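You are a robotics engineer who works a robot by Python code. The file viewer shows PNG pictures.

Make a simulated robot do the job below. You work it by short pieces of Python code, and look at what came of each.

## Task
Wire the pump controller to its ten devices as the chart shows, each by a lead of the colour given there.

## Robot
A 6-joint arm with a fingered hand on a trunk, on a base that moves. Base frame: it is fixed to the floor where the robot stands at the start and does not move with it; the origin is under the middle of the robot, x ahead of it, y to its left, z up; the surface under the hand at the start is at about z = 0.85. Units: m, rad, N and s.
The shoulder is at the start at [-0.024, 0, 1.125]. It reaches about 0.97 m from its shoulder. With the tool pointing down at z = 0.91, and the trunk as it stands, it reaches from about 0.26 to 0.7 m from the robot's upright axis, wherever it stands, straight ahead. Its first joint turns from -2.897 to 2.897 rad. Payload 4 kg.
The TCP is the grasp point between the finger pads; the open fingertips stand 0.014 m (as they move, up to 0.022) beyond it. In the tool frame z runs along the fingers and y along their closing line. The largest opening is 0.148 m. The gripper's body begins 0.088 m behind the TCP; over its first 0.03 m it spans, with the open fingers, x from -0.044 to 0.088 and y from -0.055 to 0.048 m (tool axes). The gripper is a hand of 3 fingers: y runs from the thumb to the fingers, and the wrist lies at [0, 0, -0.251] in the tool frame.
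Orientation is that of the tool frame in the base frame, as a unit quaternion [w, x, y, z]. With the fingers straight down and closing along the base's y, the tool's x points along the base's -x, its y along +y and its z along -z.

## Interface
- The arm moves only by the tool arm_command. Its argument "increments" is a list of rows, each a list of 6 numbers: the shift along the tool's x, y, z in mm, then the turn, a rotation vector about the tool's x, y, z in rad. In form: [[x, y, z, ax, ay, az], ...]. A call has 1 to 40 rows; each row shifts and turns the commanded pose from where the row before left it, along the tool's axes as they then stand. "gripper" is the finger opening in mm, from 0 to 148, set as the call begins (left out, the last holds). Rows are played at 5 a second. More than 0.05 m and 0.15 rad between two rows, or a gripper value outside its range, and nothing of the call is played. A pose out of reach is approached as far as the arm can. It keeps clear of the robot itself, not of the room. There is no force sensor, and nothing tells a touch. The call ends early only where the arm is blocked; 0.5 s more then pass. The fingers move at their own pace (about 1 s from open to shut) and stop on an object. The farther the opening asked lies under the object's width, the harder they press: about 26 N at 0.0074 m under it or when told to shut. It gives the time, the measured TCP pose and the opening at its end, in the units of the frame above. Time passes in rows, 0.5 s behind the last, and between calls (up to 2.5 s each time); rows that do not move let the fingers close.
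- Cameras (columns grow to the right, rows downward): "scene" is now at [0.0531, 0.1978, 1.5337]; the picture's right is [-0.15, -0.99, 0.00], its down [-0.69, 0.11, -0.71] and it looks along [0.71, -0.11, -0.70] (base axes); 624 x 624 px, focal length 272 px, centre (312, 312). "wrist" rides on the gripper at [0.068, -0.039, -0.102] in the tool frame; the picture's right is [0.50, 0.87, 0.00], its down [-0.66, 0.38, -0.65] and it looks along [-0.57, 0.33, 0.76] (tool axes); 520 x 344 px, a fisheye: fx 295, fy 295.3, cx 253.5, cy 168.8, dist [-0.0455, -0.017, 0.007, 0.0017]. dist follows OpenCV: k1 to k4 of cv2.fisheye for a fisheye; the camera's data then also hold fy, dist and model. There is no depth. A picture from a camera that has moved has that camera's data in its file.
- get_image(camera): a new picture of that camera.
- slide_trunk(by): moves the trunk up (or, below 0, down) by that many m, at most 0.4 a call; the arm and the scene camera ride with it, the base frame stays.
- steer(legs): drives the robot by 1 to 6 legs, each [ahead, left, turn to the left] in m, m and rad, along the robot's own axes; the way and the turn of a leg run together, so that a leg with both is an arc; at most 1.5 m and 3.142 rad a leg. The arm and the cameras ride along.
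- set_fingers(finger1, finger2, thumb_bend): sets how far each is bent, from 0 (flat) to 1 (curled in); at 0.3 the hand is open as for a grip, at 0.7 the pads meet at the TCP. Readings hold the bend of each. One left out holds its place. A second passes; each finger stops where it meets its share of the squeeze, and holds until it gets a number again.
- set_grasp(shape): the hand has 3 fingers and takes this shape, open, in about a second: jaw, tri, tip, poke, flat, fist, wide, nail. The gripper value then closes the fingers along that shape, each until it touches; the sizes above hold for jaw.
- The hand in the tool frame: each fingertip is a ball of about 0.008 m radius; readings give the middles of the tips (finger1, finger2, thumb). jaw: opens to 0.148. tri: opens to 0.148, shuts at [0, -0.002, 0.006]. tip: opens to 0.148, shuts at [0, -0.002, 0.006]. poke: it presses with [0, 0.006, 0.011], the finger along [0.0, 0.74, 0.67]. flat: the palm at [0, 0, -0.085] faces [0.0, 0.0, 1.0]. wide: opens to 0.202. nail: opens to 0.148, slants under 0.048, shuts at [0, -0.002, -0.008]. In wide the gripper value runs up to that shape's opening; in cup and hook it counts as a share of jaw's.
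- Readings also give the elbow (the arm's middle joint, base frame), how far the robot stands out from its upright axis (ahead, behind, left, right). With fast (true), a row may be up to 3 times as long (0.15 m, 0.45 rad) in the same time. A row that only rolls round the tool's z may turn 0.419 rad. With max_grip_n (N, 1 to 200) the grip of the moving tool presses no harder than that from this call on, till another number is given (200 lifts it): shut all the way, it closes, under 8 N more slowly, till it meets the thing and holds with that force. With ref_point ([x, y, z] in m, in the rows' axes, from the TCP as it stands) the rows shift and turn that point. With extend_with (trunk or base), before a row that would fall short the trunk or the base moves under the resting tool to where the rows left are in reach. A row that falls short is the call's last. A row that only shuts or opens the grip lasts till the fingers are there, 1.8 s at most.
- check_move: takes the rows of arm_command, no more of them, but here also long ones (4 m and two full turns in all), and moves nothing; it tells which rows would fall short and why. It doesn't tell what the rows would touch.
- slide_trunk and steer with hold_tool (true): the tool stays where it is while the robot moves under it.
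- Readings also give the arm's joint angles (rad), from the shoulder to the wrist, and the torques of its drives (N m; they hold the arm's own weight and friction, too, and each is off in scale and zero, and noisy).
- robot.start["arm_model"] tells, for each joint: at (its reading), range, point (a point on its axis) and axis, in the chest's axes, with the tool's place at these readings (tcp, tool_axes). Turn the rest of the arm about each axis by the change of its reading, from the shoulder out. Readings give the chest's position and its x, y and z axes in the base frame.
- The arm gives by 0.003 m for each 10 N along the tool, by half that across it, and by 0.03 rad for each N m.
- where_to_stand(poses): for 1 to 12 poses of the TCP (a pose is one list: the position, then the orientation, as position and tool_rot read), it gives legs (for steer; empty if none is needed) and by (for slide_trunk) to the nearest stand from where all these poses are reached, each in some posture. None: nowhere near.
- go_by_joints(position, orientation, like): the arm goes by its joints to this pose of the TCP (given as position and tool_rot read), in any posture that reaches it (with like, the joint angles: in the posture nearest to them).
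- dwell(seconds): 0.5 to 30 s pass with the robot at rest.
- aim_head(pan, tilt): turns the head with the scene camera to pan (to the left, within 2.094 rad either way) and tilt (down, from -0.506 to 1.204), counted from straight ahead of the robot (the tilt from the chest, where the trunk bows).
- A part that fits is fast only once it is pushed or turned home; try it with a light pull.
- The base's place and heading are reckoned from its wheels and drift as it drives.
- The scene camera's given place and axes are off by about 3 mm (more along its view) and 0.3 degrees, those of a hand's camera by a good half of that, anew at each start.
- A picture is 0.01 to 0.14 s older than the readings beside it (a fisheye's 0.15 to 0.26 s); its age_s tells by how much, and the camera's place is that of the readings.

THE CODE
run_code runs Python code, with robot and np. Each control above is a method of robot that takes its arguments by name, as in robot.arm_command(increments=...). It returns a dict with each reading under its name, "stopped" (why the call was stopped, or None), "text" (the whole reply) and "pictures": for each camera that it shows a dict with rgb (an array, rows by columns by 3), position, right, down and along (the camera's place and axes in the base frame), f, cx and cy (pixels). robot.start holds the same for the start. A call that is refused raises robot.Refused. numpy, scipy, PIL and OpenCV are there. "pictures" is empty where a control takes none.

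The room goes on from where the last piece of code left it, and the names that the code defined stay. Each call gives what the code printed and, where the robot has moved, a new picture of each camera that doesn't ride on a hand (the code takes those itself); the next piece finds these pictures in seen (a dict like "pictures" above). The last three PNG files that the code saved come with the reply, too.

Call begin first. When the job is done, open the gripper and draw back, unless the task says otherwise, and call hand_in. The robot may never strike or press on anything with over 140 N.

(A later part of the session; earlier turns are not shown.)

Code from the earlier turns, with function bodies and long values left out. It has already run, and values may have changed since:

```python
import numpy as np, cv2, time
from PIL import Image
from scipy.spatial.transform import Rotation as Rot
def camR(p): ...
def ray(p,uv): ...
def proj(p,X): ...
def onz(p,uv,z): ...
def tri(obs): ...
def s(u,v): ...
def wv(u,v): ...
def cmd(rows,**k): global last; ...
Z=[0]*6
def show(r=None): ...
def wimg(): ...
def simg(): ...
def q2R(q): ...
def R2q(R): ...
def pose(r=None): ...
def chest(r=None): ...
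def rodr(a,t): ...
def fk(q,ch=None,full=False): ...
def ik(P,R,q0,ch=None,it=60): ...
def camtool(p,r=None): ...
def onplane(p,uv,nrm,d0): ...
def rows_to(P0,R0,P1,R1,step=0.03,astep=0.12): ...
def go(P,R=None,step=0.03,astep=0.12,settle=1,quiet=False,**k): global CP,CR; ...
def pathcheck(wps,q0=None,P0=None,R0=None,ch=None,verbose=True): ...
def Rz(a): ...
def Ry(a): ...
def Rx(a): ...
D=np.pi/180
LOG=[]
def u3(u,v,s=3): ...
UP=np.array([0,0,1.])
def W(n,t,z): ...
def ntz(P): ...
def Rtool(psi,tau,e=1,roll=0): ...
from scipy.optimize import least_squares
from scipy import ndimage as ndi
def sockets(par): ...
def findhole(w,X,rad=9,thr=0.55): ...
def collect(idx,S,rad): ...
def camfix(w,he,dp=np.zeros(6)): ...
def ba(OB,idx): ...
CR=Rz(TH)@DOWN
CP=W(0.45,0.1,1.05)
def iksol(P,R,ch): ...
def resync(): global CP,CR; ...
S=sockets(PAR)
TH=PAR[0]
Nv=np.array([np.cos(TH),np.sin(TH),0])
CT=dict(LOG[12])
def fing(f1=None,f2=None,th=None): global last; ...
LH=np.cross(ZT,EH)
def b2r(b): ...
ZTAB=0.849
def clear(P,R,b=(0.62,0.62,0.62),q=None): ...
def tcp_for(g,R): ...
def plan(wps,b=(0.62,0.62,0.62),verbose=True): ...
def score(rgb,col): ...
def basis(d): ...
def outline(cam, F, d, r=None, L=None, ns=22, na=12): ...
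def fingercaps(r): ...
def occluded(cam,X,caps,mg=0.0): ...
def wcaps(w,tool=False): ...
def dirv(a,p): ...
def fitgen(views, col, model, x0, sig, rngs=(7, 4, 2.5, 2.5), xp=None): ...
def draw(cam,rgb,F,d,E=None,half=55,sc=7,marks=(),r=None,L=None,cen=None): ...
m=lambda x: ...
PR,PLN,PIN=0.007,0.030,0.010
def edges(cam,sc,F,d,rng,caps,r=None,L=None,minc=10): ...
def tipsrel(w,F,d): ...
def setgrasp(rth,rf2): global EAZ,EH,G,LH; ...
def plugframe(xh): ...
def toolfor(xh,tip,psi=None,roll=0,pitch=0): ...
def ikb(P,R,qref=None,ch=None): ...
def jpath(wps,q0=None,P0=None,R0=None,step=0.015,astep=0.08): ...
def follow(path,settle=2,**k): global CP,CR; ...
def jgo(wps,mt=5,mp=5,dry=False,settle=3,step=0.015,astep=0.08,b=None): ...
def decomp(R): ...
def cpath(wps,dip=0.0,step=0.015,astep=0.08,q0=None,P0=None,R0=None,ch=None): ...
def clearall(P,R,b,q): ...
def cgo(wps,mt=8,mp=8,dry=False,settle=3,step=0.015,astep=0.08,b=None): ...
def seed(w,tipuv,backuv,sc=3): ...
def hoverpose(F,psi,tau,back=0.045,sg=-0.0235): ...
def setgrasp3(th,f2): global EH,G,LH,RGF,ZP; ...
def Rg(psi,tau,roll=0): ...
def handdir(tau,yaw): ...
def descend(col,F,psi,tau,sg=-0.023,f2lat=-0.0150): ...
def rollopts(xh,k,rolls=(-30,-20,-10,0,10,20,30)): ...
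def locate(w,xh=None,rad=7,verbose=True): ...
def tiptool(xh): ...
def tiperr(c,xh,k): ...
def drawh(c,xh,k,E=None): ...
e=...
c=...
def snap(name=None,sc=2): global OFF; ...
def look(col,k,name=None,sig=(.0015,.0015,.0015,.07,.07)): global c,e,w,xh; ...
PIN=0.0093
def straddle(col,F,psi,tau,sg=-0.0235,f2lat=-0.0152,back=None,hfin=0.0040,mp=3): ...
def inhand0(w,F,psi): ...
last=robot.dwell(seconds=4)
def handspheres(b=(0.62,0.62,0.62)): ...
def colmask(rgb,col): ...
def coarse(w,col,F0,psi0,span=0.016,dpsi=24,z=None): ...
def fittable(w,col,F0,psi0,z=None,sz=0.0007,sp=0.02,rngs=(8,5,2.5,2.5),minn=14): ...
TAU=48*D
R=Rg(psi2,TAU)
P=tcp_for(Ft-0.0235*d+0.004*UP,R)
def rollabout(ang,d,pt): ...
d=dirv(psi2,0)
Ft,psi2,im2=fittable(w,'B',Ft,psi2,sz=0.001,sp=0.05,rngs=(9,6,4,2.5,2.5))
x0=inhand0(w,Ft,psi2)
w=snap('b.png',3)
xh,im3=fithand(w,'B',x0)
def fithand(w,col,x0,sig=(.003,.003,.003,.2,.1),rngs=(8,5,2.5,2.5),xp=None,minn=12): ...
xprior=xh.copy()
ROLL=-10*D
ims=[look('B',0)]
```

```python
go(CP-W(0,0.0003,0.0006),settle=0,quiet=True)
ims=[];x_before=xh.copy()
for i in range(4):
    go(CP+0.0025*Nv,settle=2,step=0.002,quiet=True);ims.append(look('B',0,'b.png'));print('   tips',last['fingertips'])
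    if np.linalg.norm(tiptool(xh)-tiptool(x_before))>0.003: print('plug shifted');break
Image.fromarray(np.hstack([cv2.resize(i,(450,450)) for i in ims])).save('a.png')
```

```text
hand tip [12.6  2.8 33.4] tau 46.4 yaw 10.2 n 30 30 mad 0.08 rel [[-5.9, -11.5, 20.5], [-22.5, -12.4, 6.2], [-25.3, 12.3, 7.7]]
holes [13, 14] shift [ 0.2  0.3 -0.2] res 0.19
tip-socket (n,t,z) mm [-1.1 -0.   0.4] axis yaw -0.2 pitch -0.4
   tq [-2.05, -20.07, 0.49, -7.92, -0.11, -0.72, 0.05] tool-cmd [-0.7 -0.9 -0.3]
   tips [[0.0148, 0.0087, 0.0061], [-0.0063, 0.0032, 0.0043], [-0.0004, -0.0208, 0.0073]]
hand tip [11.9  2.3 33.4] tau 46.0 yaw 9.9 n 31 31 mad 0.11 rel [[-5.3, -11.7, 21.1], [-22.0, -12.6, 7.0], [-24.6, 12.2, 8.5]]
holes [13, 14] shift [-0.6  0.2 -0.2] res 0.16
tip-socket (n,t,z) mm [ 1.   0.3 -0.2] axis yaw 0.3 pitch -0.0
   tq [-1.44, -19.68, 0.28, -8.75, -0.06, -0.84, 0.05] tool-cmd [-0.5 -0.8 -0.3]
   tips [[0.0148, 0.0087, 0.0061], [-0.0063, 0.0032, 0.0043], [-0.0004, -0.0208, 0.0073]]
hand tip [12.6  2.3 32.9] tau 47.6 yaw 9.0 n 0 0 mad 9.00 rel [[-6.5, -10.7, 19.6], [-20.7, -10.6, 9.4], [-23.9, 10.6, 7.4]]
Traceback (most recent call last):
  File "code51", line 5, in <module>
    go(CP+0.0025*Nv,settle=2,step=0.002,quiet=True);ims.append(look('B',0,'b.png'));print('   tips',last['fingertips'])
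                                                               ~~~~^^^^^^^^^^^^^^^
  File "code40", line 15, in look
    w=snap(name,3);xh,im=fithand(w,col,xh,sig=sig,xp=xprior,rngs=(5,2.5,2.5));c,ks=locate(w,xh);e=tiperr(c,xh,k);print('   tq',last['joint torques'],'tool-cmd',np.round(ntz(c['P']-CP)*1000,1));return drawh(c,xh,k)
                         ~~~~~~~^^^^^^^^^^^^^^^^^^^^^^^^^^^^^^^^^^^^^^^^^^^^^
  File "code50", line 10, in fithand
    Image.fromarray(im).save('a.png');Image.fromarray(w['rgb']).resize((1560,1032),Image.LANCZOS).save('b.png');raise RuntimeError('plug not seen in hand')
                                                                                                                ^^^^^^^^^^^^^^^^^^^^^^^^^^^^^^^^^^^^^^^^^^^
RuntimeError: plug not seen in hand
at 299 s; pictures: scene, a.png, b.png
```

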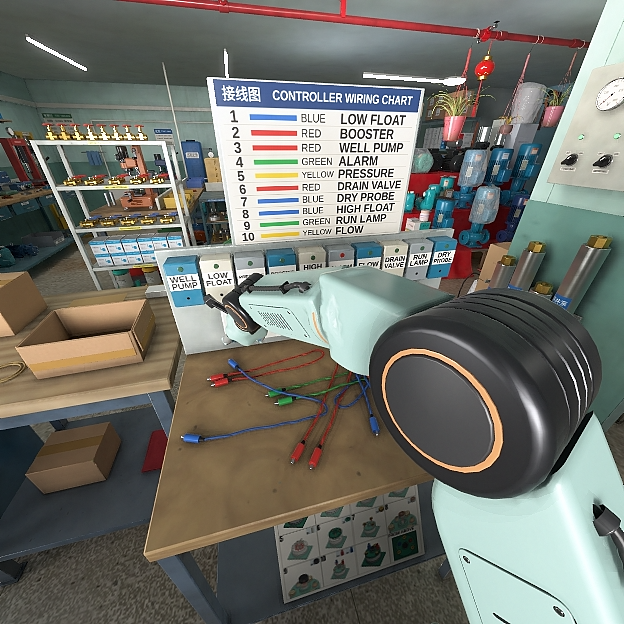

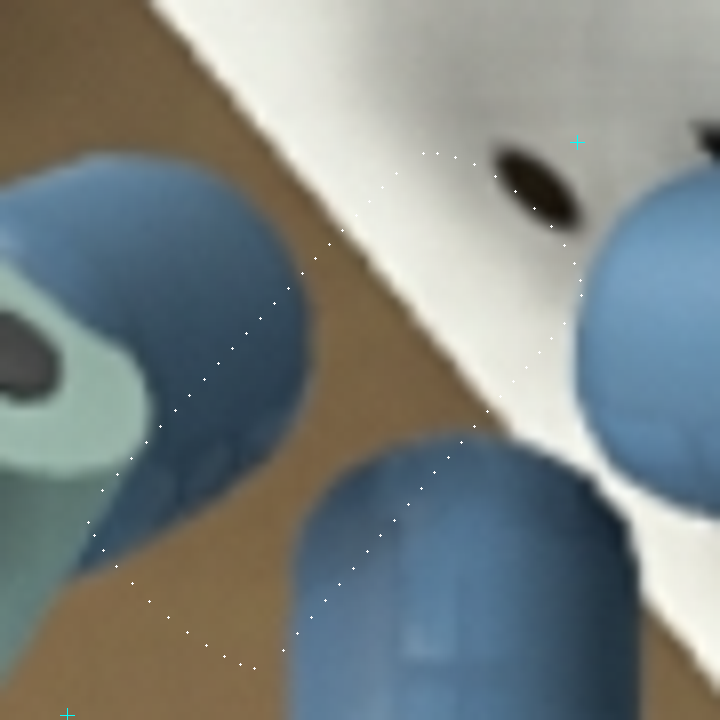

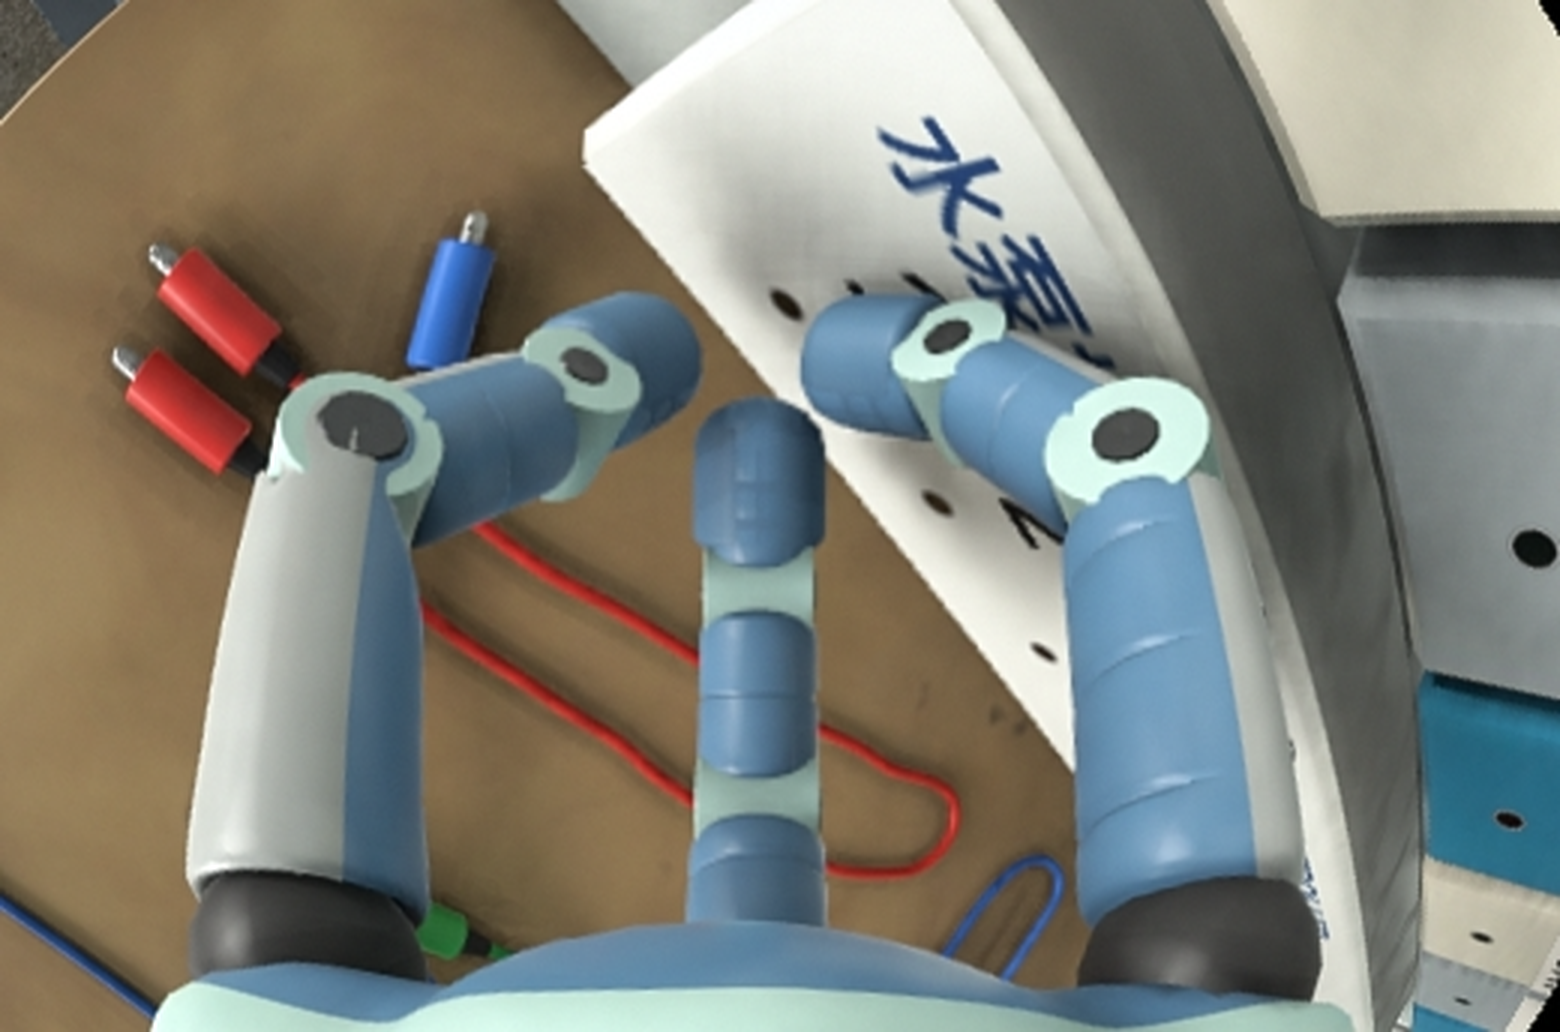

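```python
HELD=None
go(CP-0.04*Nv,settle=0,quiet=True)
fing(0.65,0.72,0.585)
for i in range(len(LOG)-34,len(LOG)):
    w_=LOG[i];print(i,np.round(ntz(w_['P']),3),w_['r']['bend'],end=' | ')
    if i%2:print()
Image.fromarray(np.hstack([cv2.resize(LOG[i]['rgb'][75:135,225:285],(400,400),interpolation=cv2.INTER_CUBIC) for i in range(len(LOG)-4,len(LOG))])).save('a.png')
```

```text
bend [0.65, 0.72, 0.58] gap 0.0264 tips [[15.4, 9.0, 6.1], [-4.6, 2.4, 2.7], [-0.4, -30.5, 5.7]] 
65 [0.614 0.328 0.865] [0.62, 0.72, 0.59] | 
66 [0.614 0.328 0.865] [0.62, 0.7, 0.67] | 67 [0.616 0.327 0.876] [0.62, 0.68, 0.67] | 
68 [0.616 0.327 0.876] [0.62, 0.68, 0.67] | 69 [0.671 0.304 0.944] [0.62, 0.68, 0.68] | 
70 [0.692 0.304 0.943] [0.62, 0.68, 0.68] | 71 [0.698 0.306 0.946] [0.62, 0.68, 0.68] | 
72 [0.698 0.305 0.946] [0.65, 0.72, 0.67] | 73 [0.698 0.304 0.944] [0.65, 0.72, 0.68] | 
74 [0.701 0.303 0.945] [0.65, 0.72, 0.68] | 75 [0.703 0.303 0.945] [0.65, 0.72, 0.68] | 
76 [0.706 0.303 0.944] [0.65, 0.72, 0.68] | 77 [0.655 0.328 0.924] [0.6, 0.72, 0.55] | 
78 [0.708 0.325 0.873] [0.67, 0.72, 0.59] | 79 [0.709 0.327 0.868] [0.67, 0.72, 0.59] | 
80 [0.712 0.327 0.867] [0.68, 0.72, 0.58] | 81 [0.712 0.327 0.867] [0.68, 0.72, 0.58] | 
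82 [0.71  0.326 0.865] [0.66, 0.72, 0.57] | 83 [0.708 0.326 0.866] [0.63, 0.75, 0.63] | 
84 [0.696 0.326 0.878] [0.57, 0.73, 0.65] | 85 [0.696 0.326 0.878] [0.56, 0.73, 0.65] | 
86 [0.665 0.327 0.9  ] [0.65, 0.72, 0.58] | 87 [0.701 0.331 0.874] [0.65, 0.72, 0.58] | 
88 [0.704 0.333 0.869] [0.65, 0.72, 0.58] | 89 [0.705 0.333 0.866] [0.65, 0.72, 0.59] | 
90 [0.704 0.333 0.865] [0.65, 0.72, 0.59] | 91 [0.704 0.334 0.866] [0.65, 0.72, 0.62] | 
92 [0.691 0.335 0.879] [0.65, 0.71, 0.65] | 93 [0.68  0.294 0.947] [0.65, 0.71, 0.65] | 
94 [0.693 0.295 0.948] [0.65, 0.71, 0.65] | 95 [0.702 0.296 0.949] [0.65, 0.71, 0.65] | 
96 [0.704 0.295 0.95 ] [0.65, 0.71, 0.65] | 97 [0.707 0.295 0.95 ] [0.65, 0.71, 0.65] | 
98 [0.709 0.295 0.949] [0.65, 0.72, 0.65] |
at 301 s; pictures: scene, a.png
```

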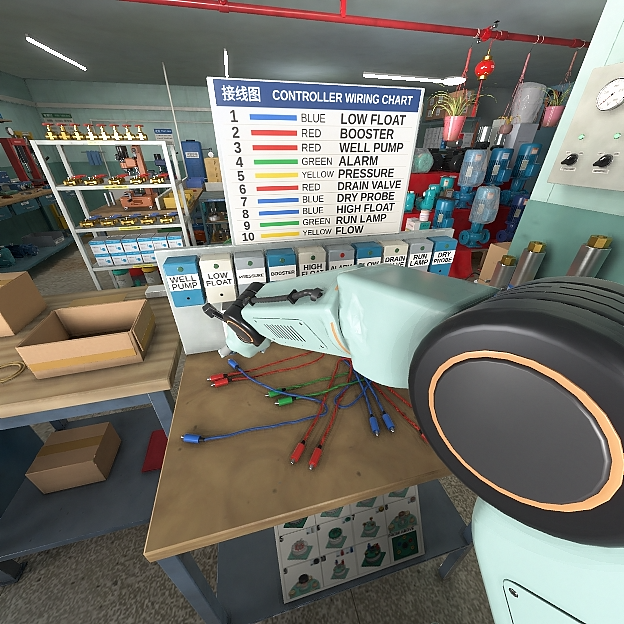

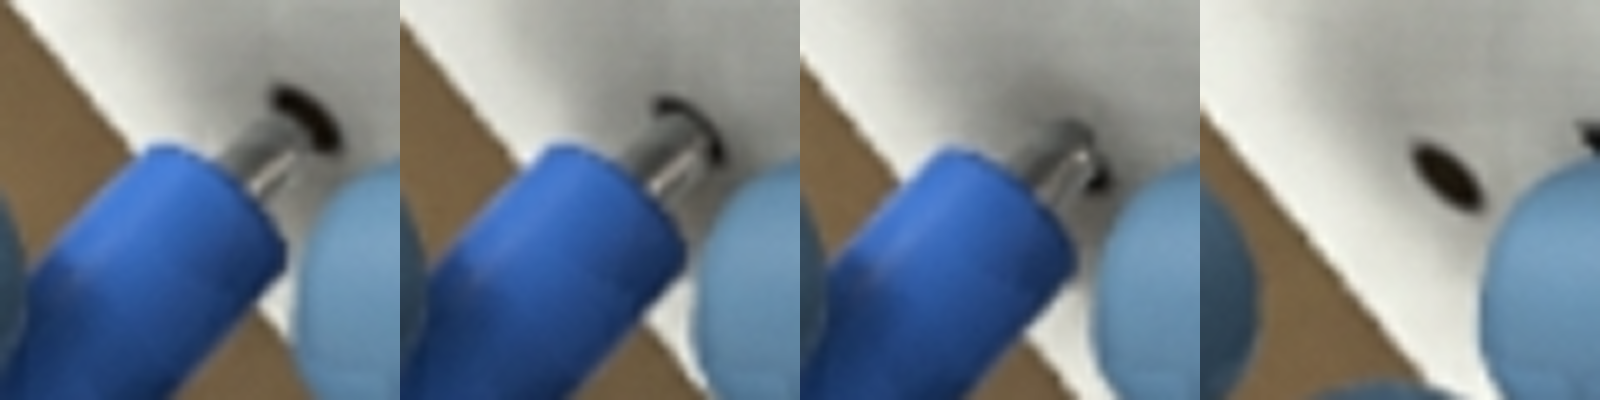

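```python
SH=dict(r=0.007,rf=0.007,L=0.030,rb=0.0045,rc=0.00225,Lr=0.040)
def outline(cam,F,d,sh=None,ns=24,na=13):
    sh=sh or SH;r=sh['r'];L=sh['L']
    v=cam['position']-F; ax=v@d; vp=v-ax*d; dist=np.linalg.norm(vp); u=vp/dist; w=np.cross(d,u); a0=np.arccos(min(r/dist,1))
    P=[];T=[];O=[];K=[]
    for sg in(1,-1):
        nn=np.cos(a0)*u+sg*np.sin(a0)*w;ss=np.linspace(-0.030+0.002,-0.0018,ns)
        P.append(F+ss[:,None]*d+r*nn);T.append(np.tile(d,(ns,1)));O.append(np.tile(nn,(ns,1)));K+=[0]*ns
    def arc(s_,rad,amax,n,out,k,far=False):
        a=np.linspace(-amax,amax,n)[:,None];sg=-1 if far else 1
        P.append(F+s_*d+rad*(sg*np.cos(a)*u+np.sin(a)*w));T.append(-sg*np.sin(a)*u+np.cos(a)*w);O.append(np.tile(out,(n,1)));K.extend([k]*n)
    arc(0,sh['rf'],1.05,na,d,1,far=ax>0)
    if FORCE_BEHIND is True or (FORCE_BEHIND is None and ax<-0.036): arc(-L,sh['rb'],0.9,9,-d,3)
    else: arc(-L,sh['rf'],1.05,9,-d,2)
    arc(-sh['Lr'],sh['rc'],0.7,6,d,4)
    return np.vstack(P),np.vstack(T),np.vstack(O),np.array(K)
FORCE_BEHIND=None
def edges(cam,sc,F,d,rng,caps,sh=None,minc=8):
    X,T,O,K=outline(cam,F,d,sh);uv=proj(cam,X)
    t2=proj(cam,X+T*1e-4)-uv;t2/=np.linalg.norm(t2,axis=1)[:,None];n2=np.c_[t2[:,1],-t2[:,0]]
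    n2*=np.sign(((proj(cam,X+O*1e-4)-uv)*n2).sum(1))[:,None]
    ts=np.arange(-rng-1,rng+1.01,0.25);pts=uv[:,None]+ts[None,:,None]*n2[:,None]
    prof=ndi.map_coordinates(sc,[pts[...,1],pts[...,0]],order=3,mode='nearest',prefilter=False)
    g=-np.gradient(prof,0.25,axis=1);j=(g*np.exp(-0.5*(ts/(rng*0.9))**2)).argmax(1);ii=np.arange(len(j));off=np.zeros(len(j))
    for i in ii:
        a,b=max(0,j[i]-7),min(len(ts),j[i]+8);ww=np.clip(g[i,a:b]-0.5*g[i,j[i]],0,None);off[i]=(ww*ts[a:b]).sum()/max(ww.sum(),1e-6)
    ok=(np.abs(off)<rng)&(g[ii,j]>minc)&(uv[:,0]>2)&(uv[:,0]<sc.shape[1]-3)&(uv[:,1]>2)&(uv[:,1]<sc.shape[0]-3)
    if caps: ok&=~occluded(cam,X,caps)
    if (cam['position']-F)@d>0: ok&=~((K==1)&occluded(cam,X,[(F+0.002*d,F+PIN*d,0.0035)]))
    return uv+off[:,None]*n2,n2,ok,K
def fitgen(views,col,model,x0,sig,rngs=(7,4,2.5,2.5),xp=None):
    global FORCE_BEHIND
    scs=[ndi.gaussian_filter(score(v[1],col),0.5) for v in views];x=np.array(x0,float);xp=np.array(x0 if xp is None else xp,float);sig=np.array(sig,float)
    F,d=model(x)[:2];FORCE_BEHIND=bool((views[0][0]['position']-F)@d<-0.036)
    for rng in rngs:
        F,d=model(x)[:2];E=[edges(v[0],sc,F,d,rng,v[2]) for v,sc in zip(views,scs)]
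        def raw(x):
            F,d=model(x)[:2];return np.concatenate([((proj(v[0],outline(v[0],F,d)[0])-e)*n2).sum(1)[ok] for v,(e,n2,ok,K) in zip(views,E)])
        def res(x):
            rr=raw(x);fs=0.4 if rng<3 else 1.2
            return np.r_[np.sign(rr)*np.sqrt(np.log1p((rr/fs)**2)+1e-12)*fs/0.45,(x-xp)/sig]
        so=least_squares(res,x,x_scale=sig.clip(max=0.01));x=so.x
    rr=raw(x);K=np.concatenate([e[3][e[2]] for e in E]);FORCE_BEHIND=None
    return x,dict(E=E,n=len(rr),inl=int((np.abs(rr)<0.6).sum()),mad=float(np.median(np.abs(rr))) if len(rr) else 9,sd=np.sqrt(np.diag(np.linalg.inv(so.jac.T@so.jac))),byk={int(k):(int((K==k).sum()),round(float(np.median(rr[K==k])),2)) for k in set(K)})
def draw(cam,rgb,F,d,E=None,half=55,sc=7,marks=(),r=None,L=None,cen=None):
    c=proj(cam,F-0.016*d) if cen is None else cen;x0,y0=int(c[0])-half,int(c[1])-half
    im=np.array(Image.fromarray(rgb).crop((x0,y0,x0+2*half,y0+2*half)).resize((2*half*sc,)*2,Image.BICUBIC))
    tp=lambda uv:tuple(int(round(z)) for z in((uv[0]-x0+.5)*sc-.5,(uv[1]-y0+.5)*sc-.5))
    for uv in proj(cam,outline(cam,F,d)[0]): cv2.circle(im,tp(uv),1,(255,255,255),-1)
    if E is not None:
        for uv in E[0][E[2]]: cv2.circle(im,tp(uv),2,(255,0,255),1)
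    cv2.drawMarker(im,tp(proj(cam,F+PIN*d)),(0,255,255),cv2.MARKER_CROSS,14,1)
    for m in marks: cv2.drawMarker(im,tp(proj(cam,m)),(0,255,0),cv2.MARKER_TILTED_CROSS,14,1)
    return im
CAL=[(i,np.array([0.5535,0.4645,0.856]),26.7*D) for i in range(55,66) if LOG[i]['P'][2]<0.88 and LOG[i]['r']['bend'][1]>0.7 and LOG[i]['r']['bend'][2]<0.63]+[(i,np.array([0.6397,0.4857,0.856]),42*D) for i in(77,78,79,80,82)]+[(i,W(0.7153,0.357,0.856),47.5*D) for i in(86,87,88,89,91)]
def calrun():
    out=[]
    for i,F0,p_ in CAL:
        w_=LOG[i];m=lambda x:(x[:3],dirv(x[3],x[4]))
        x,info=fitgen([(w_,w_['rgb'],wcaps(w_))],'B',m,[*F0,p_,0],[.01,.01,.01,.3,.3],(6,4,2.5,2.5));out.append((w_,x,info))
        print(i,'dz %.1f pitch %.1f tipdz %.1f'%((x[2]-0.856)*1000,x[4]/D,(x[2]+PIN*np.sin(x[4])-0.856)*1000),info['byk'],'sd',np.round(info['sd'][[2,4]]*[1000,57],1))
    return out
o_=calrun()
Image.fromarray(np.hstack([draw(w_,w_['rgb'],x[:3],dirv(x[3],x[4]),info['E'][0],52,5) for w_,x,info in(o_[1],o_[-7],o_[-2])])).save('a.png')
```

```text
56 dz -1.5 pitch 3.9 tipdz -0.9 {0: (37, -0.09), 1: (13, 0.03), 3: (9, -0.0), 4: (6, -0.11)} sd [0.3 1.5]
57 dz -1.6 pitch 3.3 tipdz -1.1 {0: (33, -0.07), 1: (13, 0.06), 3: (9, -0.02), 4: (6, -0.15)} sd [0.3 1.4]
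58 dz -1.4 pitch 3.2 tipdz -0.9 {0: (33, -0.06), 1: (13, -0.01), 3: (9, -0.02), 4: (6, -0.15)} sd [0.3 1.4]
61 dz -1.6 pitch 4.0 tipdz -1.0 {0: (33, -0.09), 1: (13, 0.03), 3: (9, -0.06), 4: (5, -0.15)} sd [0.4 1.7]
62 dz -2.6 pitch 4.4 tipdz -1.9 {0: (32, -0.13), 1: (13, 0.0), 3: (9, -0.08), 4: (6, -0.14)} sd [0.3 1.6]
63 dz -2.8 pitch 3.4 tipdz -2.3 {0: (30, -0.12), 1: (13, 0.0), 3: (9, -0.03), 4: (6, -0.19)} sd [0.3 1.5]
64 dz -2.4 pitch 3.0 tipdz -1.9 {0: (30, -0.12), 1: (13, 0.0), 3: (9, -0.09), 4: (6, -0.18)} sd [0.3 1.5]
65 dz -1.3 pitch 3.4 tipdz -0.8 {0: (32, -0.09), 1: (13, -0.03), 3: (9, -0.07), 4: (6, -0.16)} sd [0.3 1.4]
77 dz -0.9 pitch -3.7 tipdz -1.5 {0: (48, -0.07), 1: (13, -0.01), 3: (9, -0.06), 4: (6, -0.26)} sd [0.6 1.9]
78 dz -0.1 pitch -2.4 tipdz -0.5 {0: (40, -0.11), 1: (13, 0.01), 3: (9, -0.16), 4: (6, -0.38)} sd [0.4 1.2]
79 dz -0.7 pitch -0.7 tipdz -0.8 {0: (39, -0.14), 1: (13, 0.03), 3: (9, -0.05), 4: (6, -0.21)} sd [0.3 1.4]
80 dz -0.6 pitch -2.2 tipdz -1.0 {0: (36, -0.13), 1: (13, 0.04), 3: (9, -0.1), 4: (6, -0.2)} sd [0.3 1.1]
82 dz -1.1 pitch -2.0 tipdz -1.4 {0: (39, -0.06), 1: (13, 0.05), 3: (9, 0.04), 4: (5, -0.04)} sd [0.3 1.2]
86 dz 0.2 pitch -3.9 tipdz -0.4 {0: (48, -0.05), 1: (13, 0.04), 3: (9, -0.1), 4: (6, -0.19)} sd [0.7 1. ]
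87 dz -0.8 pitch -3.6 tipdz -1.4 {0: (43, -0.09), 1: (13, 0.02), 3: (9, -0.08), 4: (6, -0.24)} sd [0.5 1. ]
88 dz -1.1 pitch -1.3 tipdz -1.3 {0: (39, -0.14), 1: (13, 0.06), 3: (9, -0.16), 4: (6, -0.26)} sd [0.4 1.1]
89 dz -1.1 pitch -0.9 tipdz -1.3 {0: (39, -0.14), 1: (13, 0.05), 3: (9, -0.12), 4: (6, -0.3)} sd [0.4 1.1]
91 dz -0.6 pitch -1.3 tipdz -0.8 {0: (23, -0.06), 1: (13, 0.0), 3: (9, -0.05), 4: (6, -0.15)} sd [0.4 1.2]
at 301 s; pictures: a.png
```

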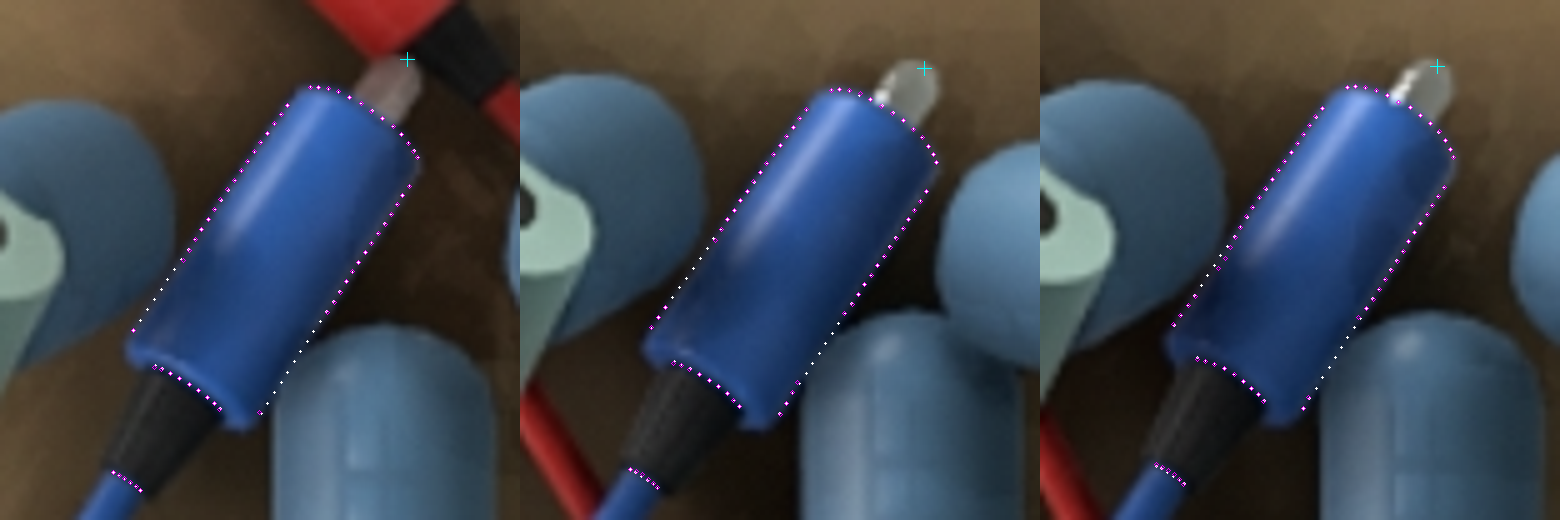

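```python
SH.update(L=0.02975,Lr=0.03955)
o_=calrun();print(np.mean([x[2]+PIN*np.sin(x[4])-0.856 for w_,x,i in o_]),np.mean([x[4] for w_,x,i in o_])/D)
def fithand(w,col,x0,sig=(.003,.003,.003,.15,.15),rngs=(7,4,2.5,2.5),xp=None,minn=16):
    m=lambda x:(x[:3],handdir(x[3],x[4]))
    x,info=fitgen([(CT,w['rgb'],wcaps(w,True))],col,m,x0,sig,rngs,xp)
    F,d=m(x)[:2]
    lat=LH-(LH@d)*d;lat=-lat/np.linalg.norm(lat);u=np.cross(d,lat)
    print('hand tip',np.round((F+PIN*d)*1000,1),'tau %.1f yaw %.1f'%(x[3]/D,x[4]/D),info['byk'],'rel',np.round(np.array([[v@d,v@lat,v@u] for v in np.array(w['r']['fingertips'])-F])*1000,1).tolist())
    im=draw(CT,w['rgb'],F,d,info['E'][0],52,6)
    if info['inl']<minn:
        Image.fromarray(im).save('a.png');Image.fromarray(w['rgb']).resize((1560,1032),Image.LANCZOS).save('b.png');raise RuntimeError('plug not seen in hand')
    return x,im
for i in(92,93,94,95,96,97):
    x_,im=fithand(LOG[i],'B',xprior)
    if i>92: c_,ks=locate(LOG[i],x_,verbose=False);tiperr(c_,x_,0)
for i in(66,67,68,69,70,71): x_,im2=fithand(LOG[i],'B',np.array([.0113,.0024,.025,43.6*D,-6.3*D]))
Image.fromarray(np.hstack([im,im2])).save('a.png')
```

```text
56 dz -0.5 pitch 3.3 tipdz 0.0 {0: (36, 0.03), 1: (13, -0.04), 3: (9, 0.02), 4: (6, 0.01)} sd [0.3 1.5]
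57 dz -0.5 pitch 2.7 tipdz -0.1 {0: (32, 0.04), 1: (13, 0.0), 3: (9, 0.01), 4: (6, -0.02)} sd [0.3 1.4]
58 dz -0.4 pitch 3.0 tipdz 0.1 {0: (34, 0.06), 1: (13, -0.07), 3: (9, 0.01), 4: (6, 0.04)} sd [0.3 1.4]
61 dz -0.6 pitch 3.3 tipdz -0.0 {0: (32, 0.03), 1: (13, -0.02), 3: (9, -0.01), 4: (6, -0.02)} sd [0.3 1.5]
62 dz -1.5 pitch 3.5 tipdz -0.9 {0: (31, -0.01), 1: (13, -0.05), 3: (9, -0.08), 4: (6, -0.04)} sd [0.3 1.5]
63 dz -1.8 pitch 2.8 tipdz -1.3 {0: (30, 0.0), 1: (13, -0.04), 3: (9, -0.03), 4: (6, -0.06)} sd [0.3 1.5]
64 dz -1.4 pitch 2.5 tipdz -1.0 {0: (30, 0.02), 1: (13, -0.03), 3: (9, -0.04), 4: (6, -0.02)} sd [0.3 1.4]
65 dz -0.3 pitch 2.9 tipdz 0.2 {0: (31, 0.03), 1: (13, -0.08), 3: (9, -0.03), 4: (6, -0.03)} sd [0.3 1.4]
77 dz 0.3 pitch -2.7 tipdz -0.1 {0: (48, -0.02), 1: (13, -0.01), 3: (9, 0.01), 4: (6, -0.07)} sd [0.6 2. ]
78 dz 0.7 pitch -1.6 tipdz 0.5 {0: (40, -0.04), 1: (13, 0.01), 3: (9, -0.06), 4: (6, -0.1)} sd [0.4 1.2]
79 dz 0.4 pitch -0.9 tipdz 0.3 {0: (38, -0.03), 1: (13, -0.03), 3: (9, -0.02), 4: (5, -0.08)} sd [0.3 1.3]
80 dz 0.3 pitch -1.9 tipdz 0.0 {0: (35, -0.02), 1: (13, 0.04), 3: (9, 0.01), 4: (6, 0.0)} sd [0.3 1.1]
82 dz -0.1 pitch -1.6 tipdz -0.4 {0: (40, 0.05), 1: (13, 0.02), 3: (9, 0.12), 4: (5, 0.17)} sd [0.3 1.3]
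86 dz 0.9 pitch -2.9 tipdz 0.4 {0: (48, -0.02), 1: (13, 0.02), 3: (9, 0.01), 4: (6, -0.04)} sd [0.7 1. ]
87 dz -0.1 pitch -2.7 tipdz -0.5 {0: (43, -0.03), 1: (13, 0.02), 3: (9, 0.04), 4: (6, -0.03)} sd [0.4 1. ]
88 dz -0.2 pitch -0.8 tipdz -0.3 {0: (39, -0.03), 1: (13, 0.03), 3: (9, -0.03), 4: (6, -0.06)} sd [0.3 1.1]
89 dz -0.3 pitch -0.2 tipdz -0.4 {0: (40, -0.05), 1: (13, -0.0), 3: (9, -0.02), 4: (6, -0.04)} sd [0.3 1.1]
91 dz 0.3 pitch -1.1 tipdz 0.2 {0: (23, 0.04), 1: (13, 0.02), 3: (9, 0.05), 4: (6, 0.03)} sd [0.4 1.2]
-0.00018469751944906929 0.4240451120762887
hand tip [12.4  2.3 32.7] tau 48.5 yaw 9.3 {0: (20, 0.02), 1: (12, -0.02), 3: (9, 0.0), 4: (5, -0.01)} rel [[-6.1, -11.7, 19.5], [-21.8, -13.4, 3.9], [-24.6, 12.5, 6.3]]
hand tip [14.7  2.2 31. ] tau 40.3 yaw 8.7 {0: (19, 0.12), 1: (11, -0.12), 3: (9, -0.01), 4: (6, -0.01)} rel [[-3.8, -11.4, 19.0], [-21.8, -12.0, 6.5], [-23.7, 12.8, 7.9]]
tip-socket (n,t,z) mm [-24.7  -0.6   1.6] axis yaw 1.3 pitch 6.7
hand tip [14.8  2.2 30.7] tau 40.2 yaw 9.1 {0: (20, 0.11), 1: (11, -0.08), 3: (9, -0.02), 4: (6, 0.02)} rel [[-3.6, -11.4, 18.7], [-21.6, -12.2, 6.3], [-23.7, 12.6, 7.7]]
tip-socket (n,t,z) mm [-13.1   0.9   2.5] axis yaw 1.9 pitch 5.6
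hand tip [14.9  2.1 30.4] tau 40.3 yaw 9.1 {0: (20, 0.09), 1: (11, -0.08), 3: (9, -0.09), 4: (6, -0.03)} rel [[-3.5, -11.5, 18.4], [-21.4, -12.3, 5.9], [-23.6, 12.5, 7.3]]
tip-socket (n,t,z) mm [-3.6  1.5  4.4] axis yaw 1.9 pitch 5.5
hand tip [14.9  2.1 30.4] tau 40.0 yaw 9.3 {0: (20, 0.11), 1: (11, -0.1), 3: (9, -0.06), 4: (5, -0.03)} rel [[-3.4, -11.5, 18.5], [-21.4, -12.3, 6.1], [-23.6, 12.4, 7.5]]
tip-socket (n,t,z) mm [-1.9  1.2  4. ] axis yaw 1.9 pitch 5.7
hand tip [14.4  1.5 29.9] tau 39.8 yaw 9.1 {0: (19, 0.22), 1: (12, -0.11), 3: (9, -0.04), 4: (5, 0.02)} rel [[-2.5, -11.8, 18.5], [-20.6, -12.6, 6.2], [-22.7, 12.2, 7.5]]
tip-socket (n,t,z) mm [-0.1  1.6  3.9] axis yaw 2.1 pitch 5.8
hand tip [19.9  2.  30.8] tau 39.8 yaw -7.5 {0: (20, 0.1), 1: (12, -0.07), 3: (3, -0.08), 4: (5, 0.02)} rel [[-5.9, -9.8, 19.5], [-26.2, -11.1, 4.2], [-24.0, 12.2, 6.8]]
hand tip [18.9  2.9 30.7] tau 39.4 yaw -7.4 {0: (19, 0.02), 1: (12, -0.03), 3: (2, -0.16), 4: (5, -0.01)} rel [[-4.9, -9.0, 20.2], [-24.3, -11.4, 3.8], [-22.8, 10.6, 7.9]]
hand tip [18.8  2.9 30.8] tau 39.4 yaw -7.4 {0: (19, 0.01), 1: (12, -0.03), 3: (2, -0.12), 4: (5, 0.01)} rel [[-4.9, -8.9, 20.3], [-24.3, -11.4, 3.9], [-22.8, 10.7, 8.0]]
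hand tip [18.2  3.4 31.3] tau 40.0 yaw -6.5 {0: (21, 0.09), 1: (12, -0.07), 3: (2, -0.3), 4: (5, -0.04)} rel [[-4.9, -8.6, 21.0], [-24.5, -12.0, 3.5], [-24.0, 9.8, 9.0]]
hand tip [17.8  3.5 31.7] tau 41.2 yaw -6.4 {0: (21, 0.09), 1: (12, -0.03), 3: (1, -0.62), 4: (5, 0.02)} rel [[-5.3, -8.5, 21.2], [-24.5, -12.0, 3.4], [-24.2, 9.8, 8.9]]
hand tip [17.8  3.5 31.7] tau 40.8 yaw -6.4 {0: (21, 0.07), 1: (12, -0.05), 3: (2, -0.34), 4: (5, -0.02)} rel [[-5.1, -8.5, 21.3], [-24.5, -12.0, 3.7], [-24.1, 9.9, 9.1]]
at 301 s; pictures: a.png
```

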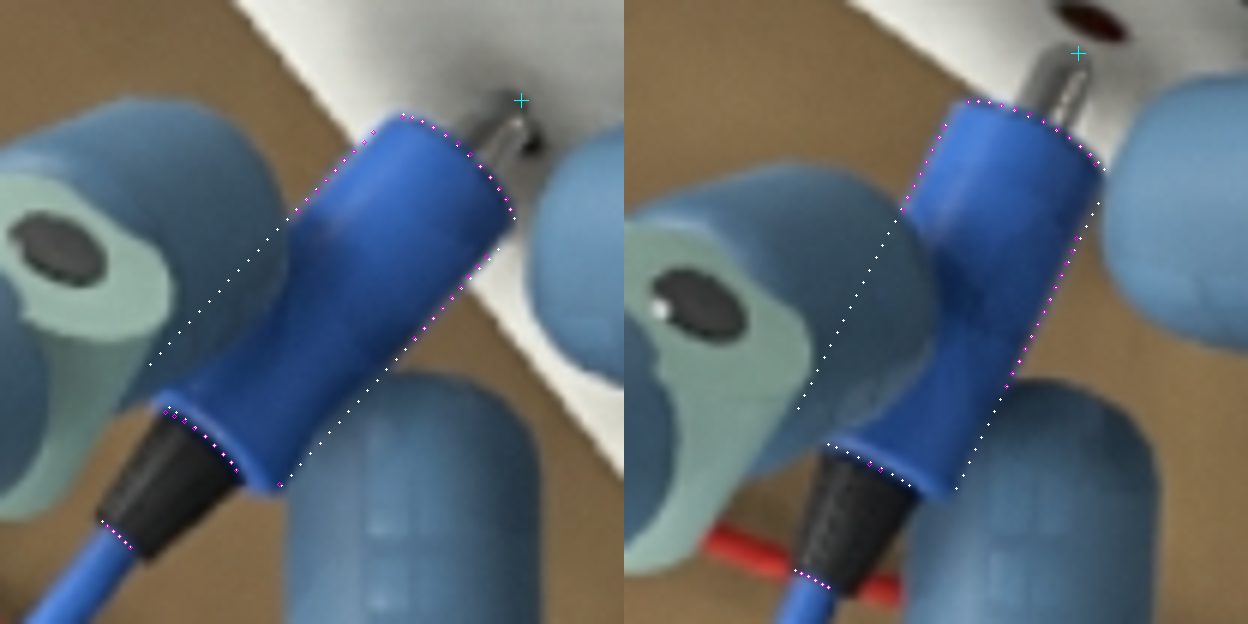

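```python
def fittable(w,col,F0,psi0,z=None,sz=0.0008,sp=0.04,rngs=(8,5,2.5,2.5),minn=16):
    z=ZTAB+PR if z is None else z
    m=lambda x:(x[:3],dirv(x[3],x[4]))
    x,info=fitgen([(w,w['rgb'],wcaps(w))],col,m,[F0[0],F0[1],z,psi0,0],[.01,.01,sz,.3,sp],rngs)
    print('fit ntz',ntz(x[:3]),'psi %.1f pitch %.1f'%(x[3]/D,x[4]/D),info['byk'])
    im=draw(w,w['rgb'],x[:3],dirv(x[3],x[4]),info['E'][0],52,5)
    global PITCH;PITCH=x[4]
    if info['inl']<minn:
        Image.fromarray(im).save('a.png');Image.fromarray(w['rgb']).resize((1560,1032),Image.LANCZOS).save('b.png');raise RuntimeError('poor fit')
    return x[:3],x[3],im
wl=LOG[98];Ft=onz(wl,u3(467,245),0.856);psi2=TH+30*D
Ft,psi2=coarse(wl,'B',Ft,psi2,span=0.008);Ft,psi2,im=fittable(wl,'B',Ft,psi2)
TAU=44*D;d=dirv(psi2,0)
R=Rg(psi2,TAU);P=tcp_for(Ft-0.0235*d+0.004*UP,R)
print([(n,np.round(ntz(P+R@c_)+[r,0,0],3).tolist()) for c_,r,n in handspheres((0.65,0.72,0.58)) if (P+R@c_)@Nv+r>0.72])
cgo([hoverpose(Ft,psi2,TAU,0.04)],mp=5)
w=snap('b.png',3);Ft,psi2,im=fittable(w,'B',Ft,psi2);Image.fromarray(im).save('a.png')
```

```text
coarse 0.73 moved 1.4 mm
fit ntz [0.7224 0.3433 0.8561] psi 42.5 pitch -0.4 {0: (42, -0.02), 1: (13, -0.0)}
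[('tip', [0.733, 0.326, 0.871]), ('dip', [0.739, 0.321, 0.889]), ('pip', [0.736, 0.307, 0.92])]
cgo True 22 rows dip 0.75 err 0.0000 jump 0.23 table 30.5 dip panel 5.3 pip j6 0.45..1.26 qend [-0.25  0.38  0.    1.48  0.67  0.45  0.54]
at ntz [0.6926 0.3223 0.8959] err [-0.9 -0.4 -2.3] [-4.9  0.2 -4.4] j [-0.257, 0.375, 0.0, 1.48, 0.658, 0.443, 0.553]
fit ntz [0.7221 0.3444 0.8557] psi 42.6 pitch 0.4 {0: (41, -0.0), 1: (13, 0.0), 3: (9, -0.02), 4: (6, -0.15)}
at 306 s; pictures: scene, b.png, a.png
```

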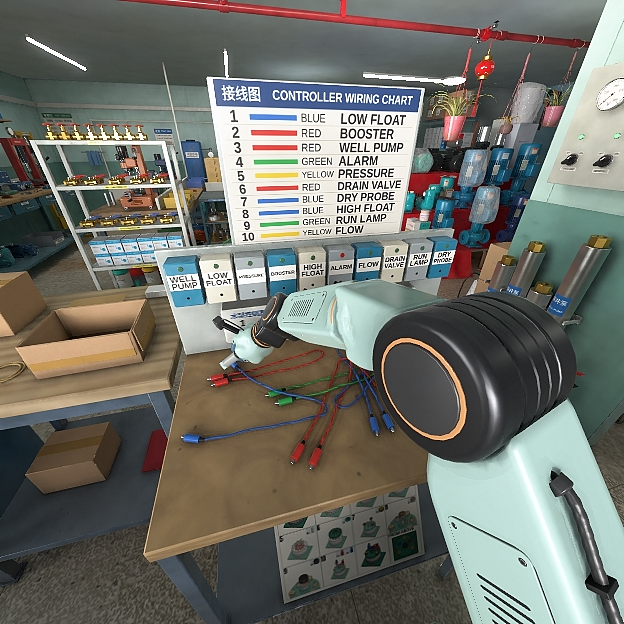

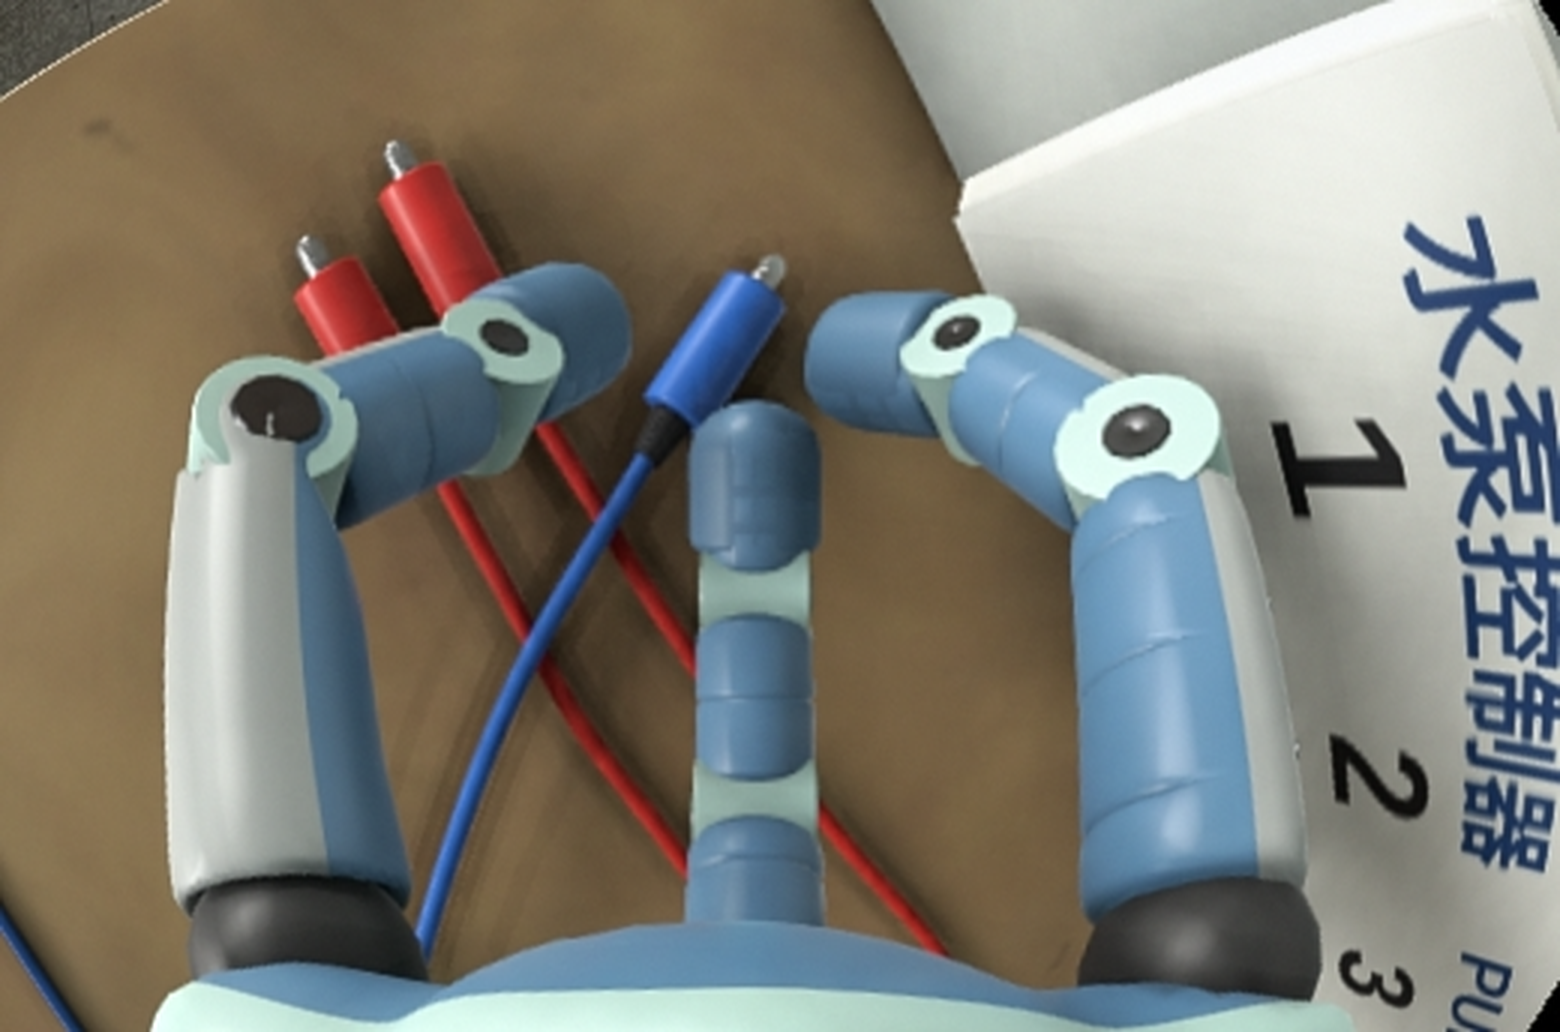

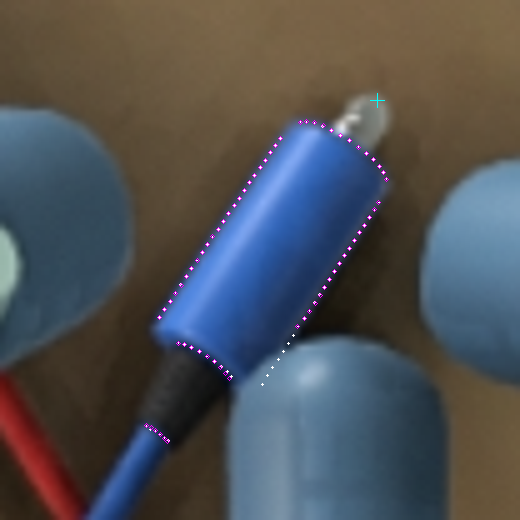

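```python
TAU=50*D
cmd([Z],max_grip_n=22)
Ft,psi2,o,ims=straddle('B',Ft,psi2,TAU,sg=-0.0245,back=-0.008*Nv,mp=0)
d=dirv(psi2,0)
go(*rollabout(-3*D,d,CP+CR@np.array(last['fingertips'][1])),settle=1,quiet=True)
fing(None,None,0.665);cmd([Z,Z]);print(last['fingertips'],last['joint torques'])
w=snap();Ft,psi2,im2=fittable(w,'B',Ft,psi2,sz=0.001,sp=0.05,rngs=(12,8,4,2.5,2.5));tipsrel(w,Ft,dirv(psi2,0))
x0=inhand0(w,Ft,psi2);print(x0)
go(CP-0.006*Nv+[0,0,0.005],step=0.003,settle=0,quiet=True);go(CP-0.008*Nv+[0,0,0.010],step=0.004,settle=2,quiet=True)
w=snap('b.png',3);xh,im3=fithand(w,'B',x0,rngs=(12,8,4,2.5,2.5));print(last['fingertips'])
Image.fromarray(np.hstack([cv2.resize(i,(500,500)) for i in [ims[-1],im2,im3]])).save('a.png')
```

```text
cgo True 2 rows dip 0 err 0.0000 jump 0.26 table 13.5 dip panel 8.2 dip j6 0.36..0.39 qend [-0.23  0.39  0.    1.56  1.12  0.36  0.08]
at ntz [0.6991 0.3195 0.8822] err [-0.3 -1.9 -0.7] [-2.1  1.2 -1.8] j [-0.234, 0.386, 0.0, 1.567, 1.119, 0.354, 0.073]
fit ntz [0.7225 0.3446 0.8565] psi 42.8 pitch 0.3 {0: (42, 0.01), 1: (13, -0.0), 3: (9, 0.02), 4: (5, 0.04)}
tips rel plug (along,left,up) f1,f2,th [[-14.1, -17.3, 24.6], [-30.4, -14.1, 11.2], [-31.4, 19.1, 11.2]]
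fit ntz [0.7228 0.3442 0.8559] psi 43.1 pitch 1.9 {0: (41, 0.01), 1: (13, 0.01), 3: (9, 0.01), 4: (5, -0.08)}
tips rel plug (along,left,up) f1,f2,th [[-8.1, -18.6, 19.7], [-24.2, -15.3, 8.2], [-25.0, 17.9, 8.1]]
fit ntz [0.7224 0.3448 0.8565] psi 43.0 pitch 0.6 {0: (38, -0.01), 1: (13, -0.01), 3: (9, 0.1), 4: (6, 0.09)}
tips rel plug (along,left,up) f1,f2,th [[-7.7, -18.2, 17.1], [-23.9, -14.5, 4.9], [-24.5, 18.3, 4.2]]
tq [-1.56, -18.38, 0.29, -5.21, 0.01, 0.15, 0.14]
bend [0.65, 0.72, 0.65] gap 0.0206 tips [[14.6, 9.0, 6.2], [-4.2, 1.9, 2.9], [-0.2, -22.5, 9.1]] 
[[0.0146, 0.009, 0.0062], [-0.0042, 0.0019, 0.0029], [-0.0002, -0.0225, 0.0091]] [-1.46, -17.8, 0.37, -5.43, 0.03, -0.09, 0.07]
fit ntz [0.7266 0.3409 0.8562] psi 38.4 pitch 1.1 {0: (21, 0.0), 1: (13, -0.02), 3: (9, -0.04), 4: (1, -0.63)}
tips rel plug (along,left,up) f1,f2,th [[-7.8, -14.3, 19.1], [-23.6, -12.3, 6.3], [-22.7, 13.0, 3.1]]
[ 0.0083 -0.0045  0.0263  0.8747  0.073 ]
hand tip [ 8.9 -2.2 45. ] tau 49.9 yaw 1.4 {0: (23, 0.05), 1: (13, 0.03), 3: (8, -0.11), 4: (5, -0.44)} rel [[-14.2, -15.2, 29.7], [-28.8, -11.5, 17.4], [-28.0, 13.2, 16.0]]
[[0.0146, 0.009, 0.0062], [-0.0033, 0.0018, 0.0035], [0.0001, -0.0222, 0.0083]]
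at 317 s; pictures: scene, b.png, a.png
```

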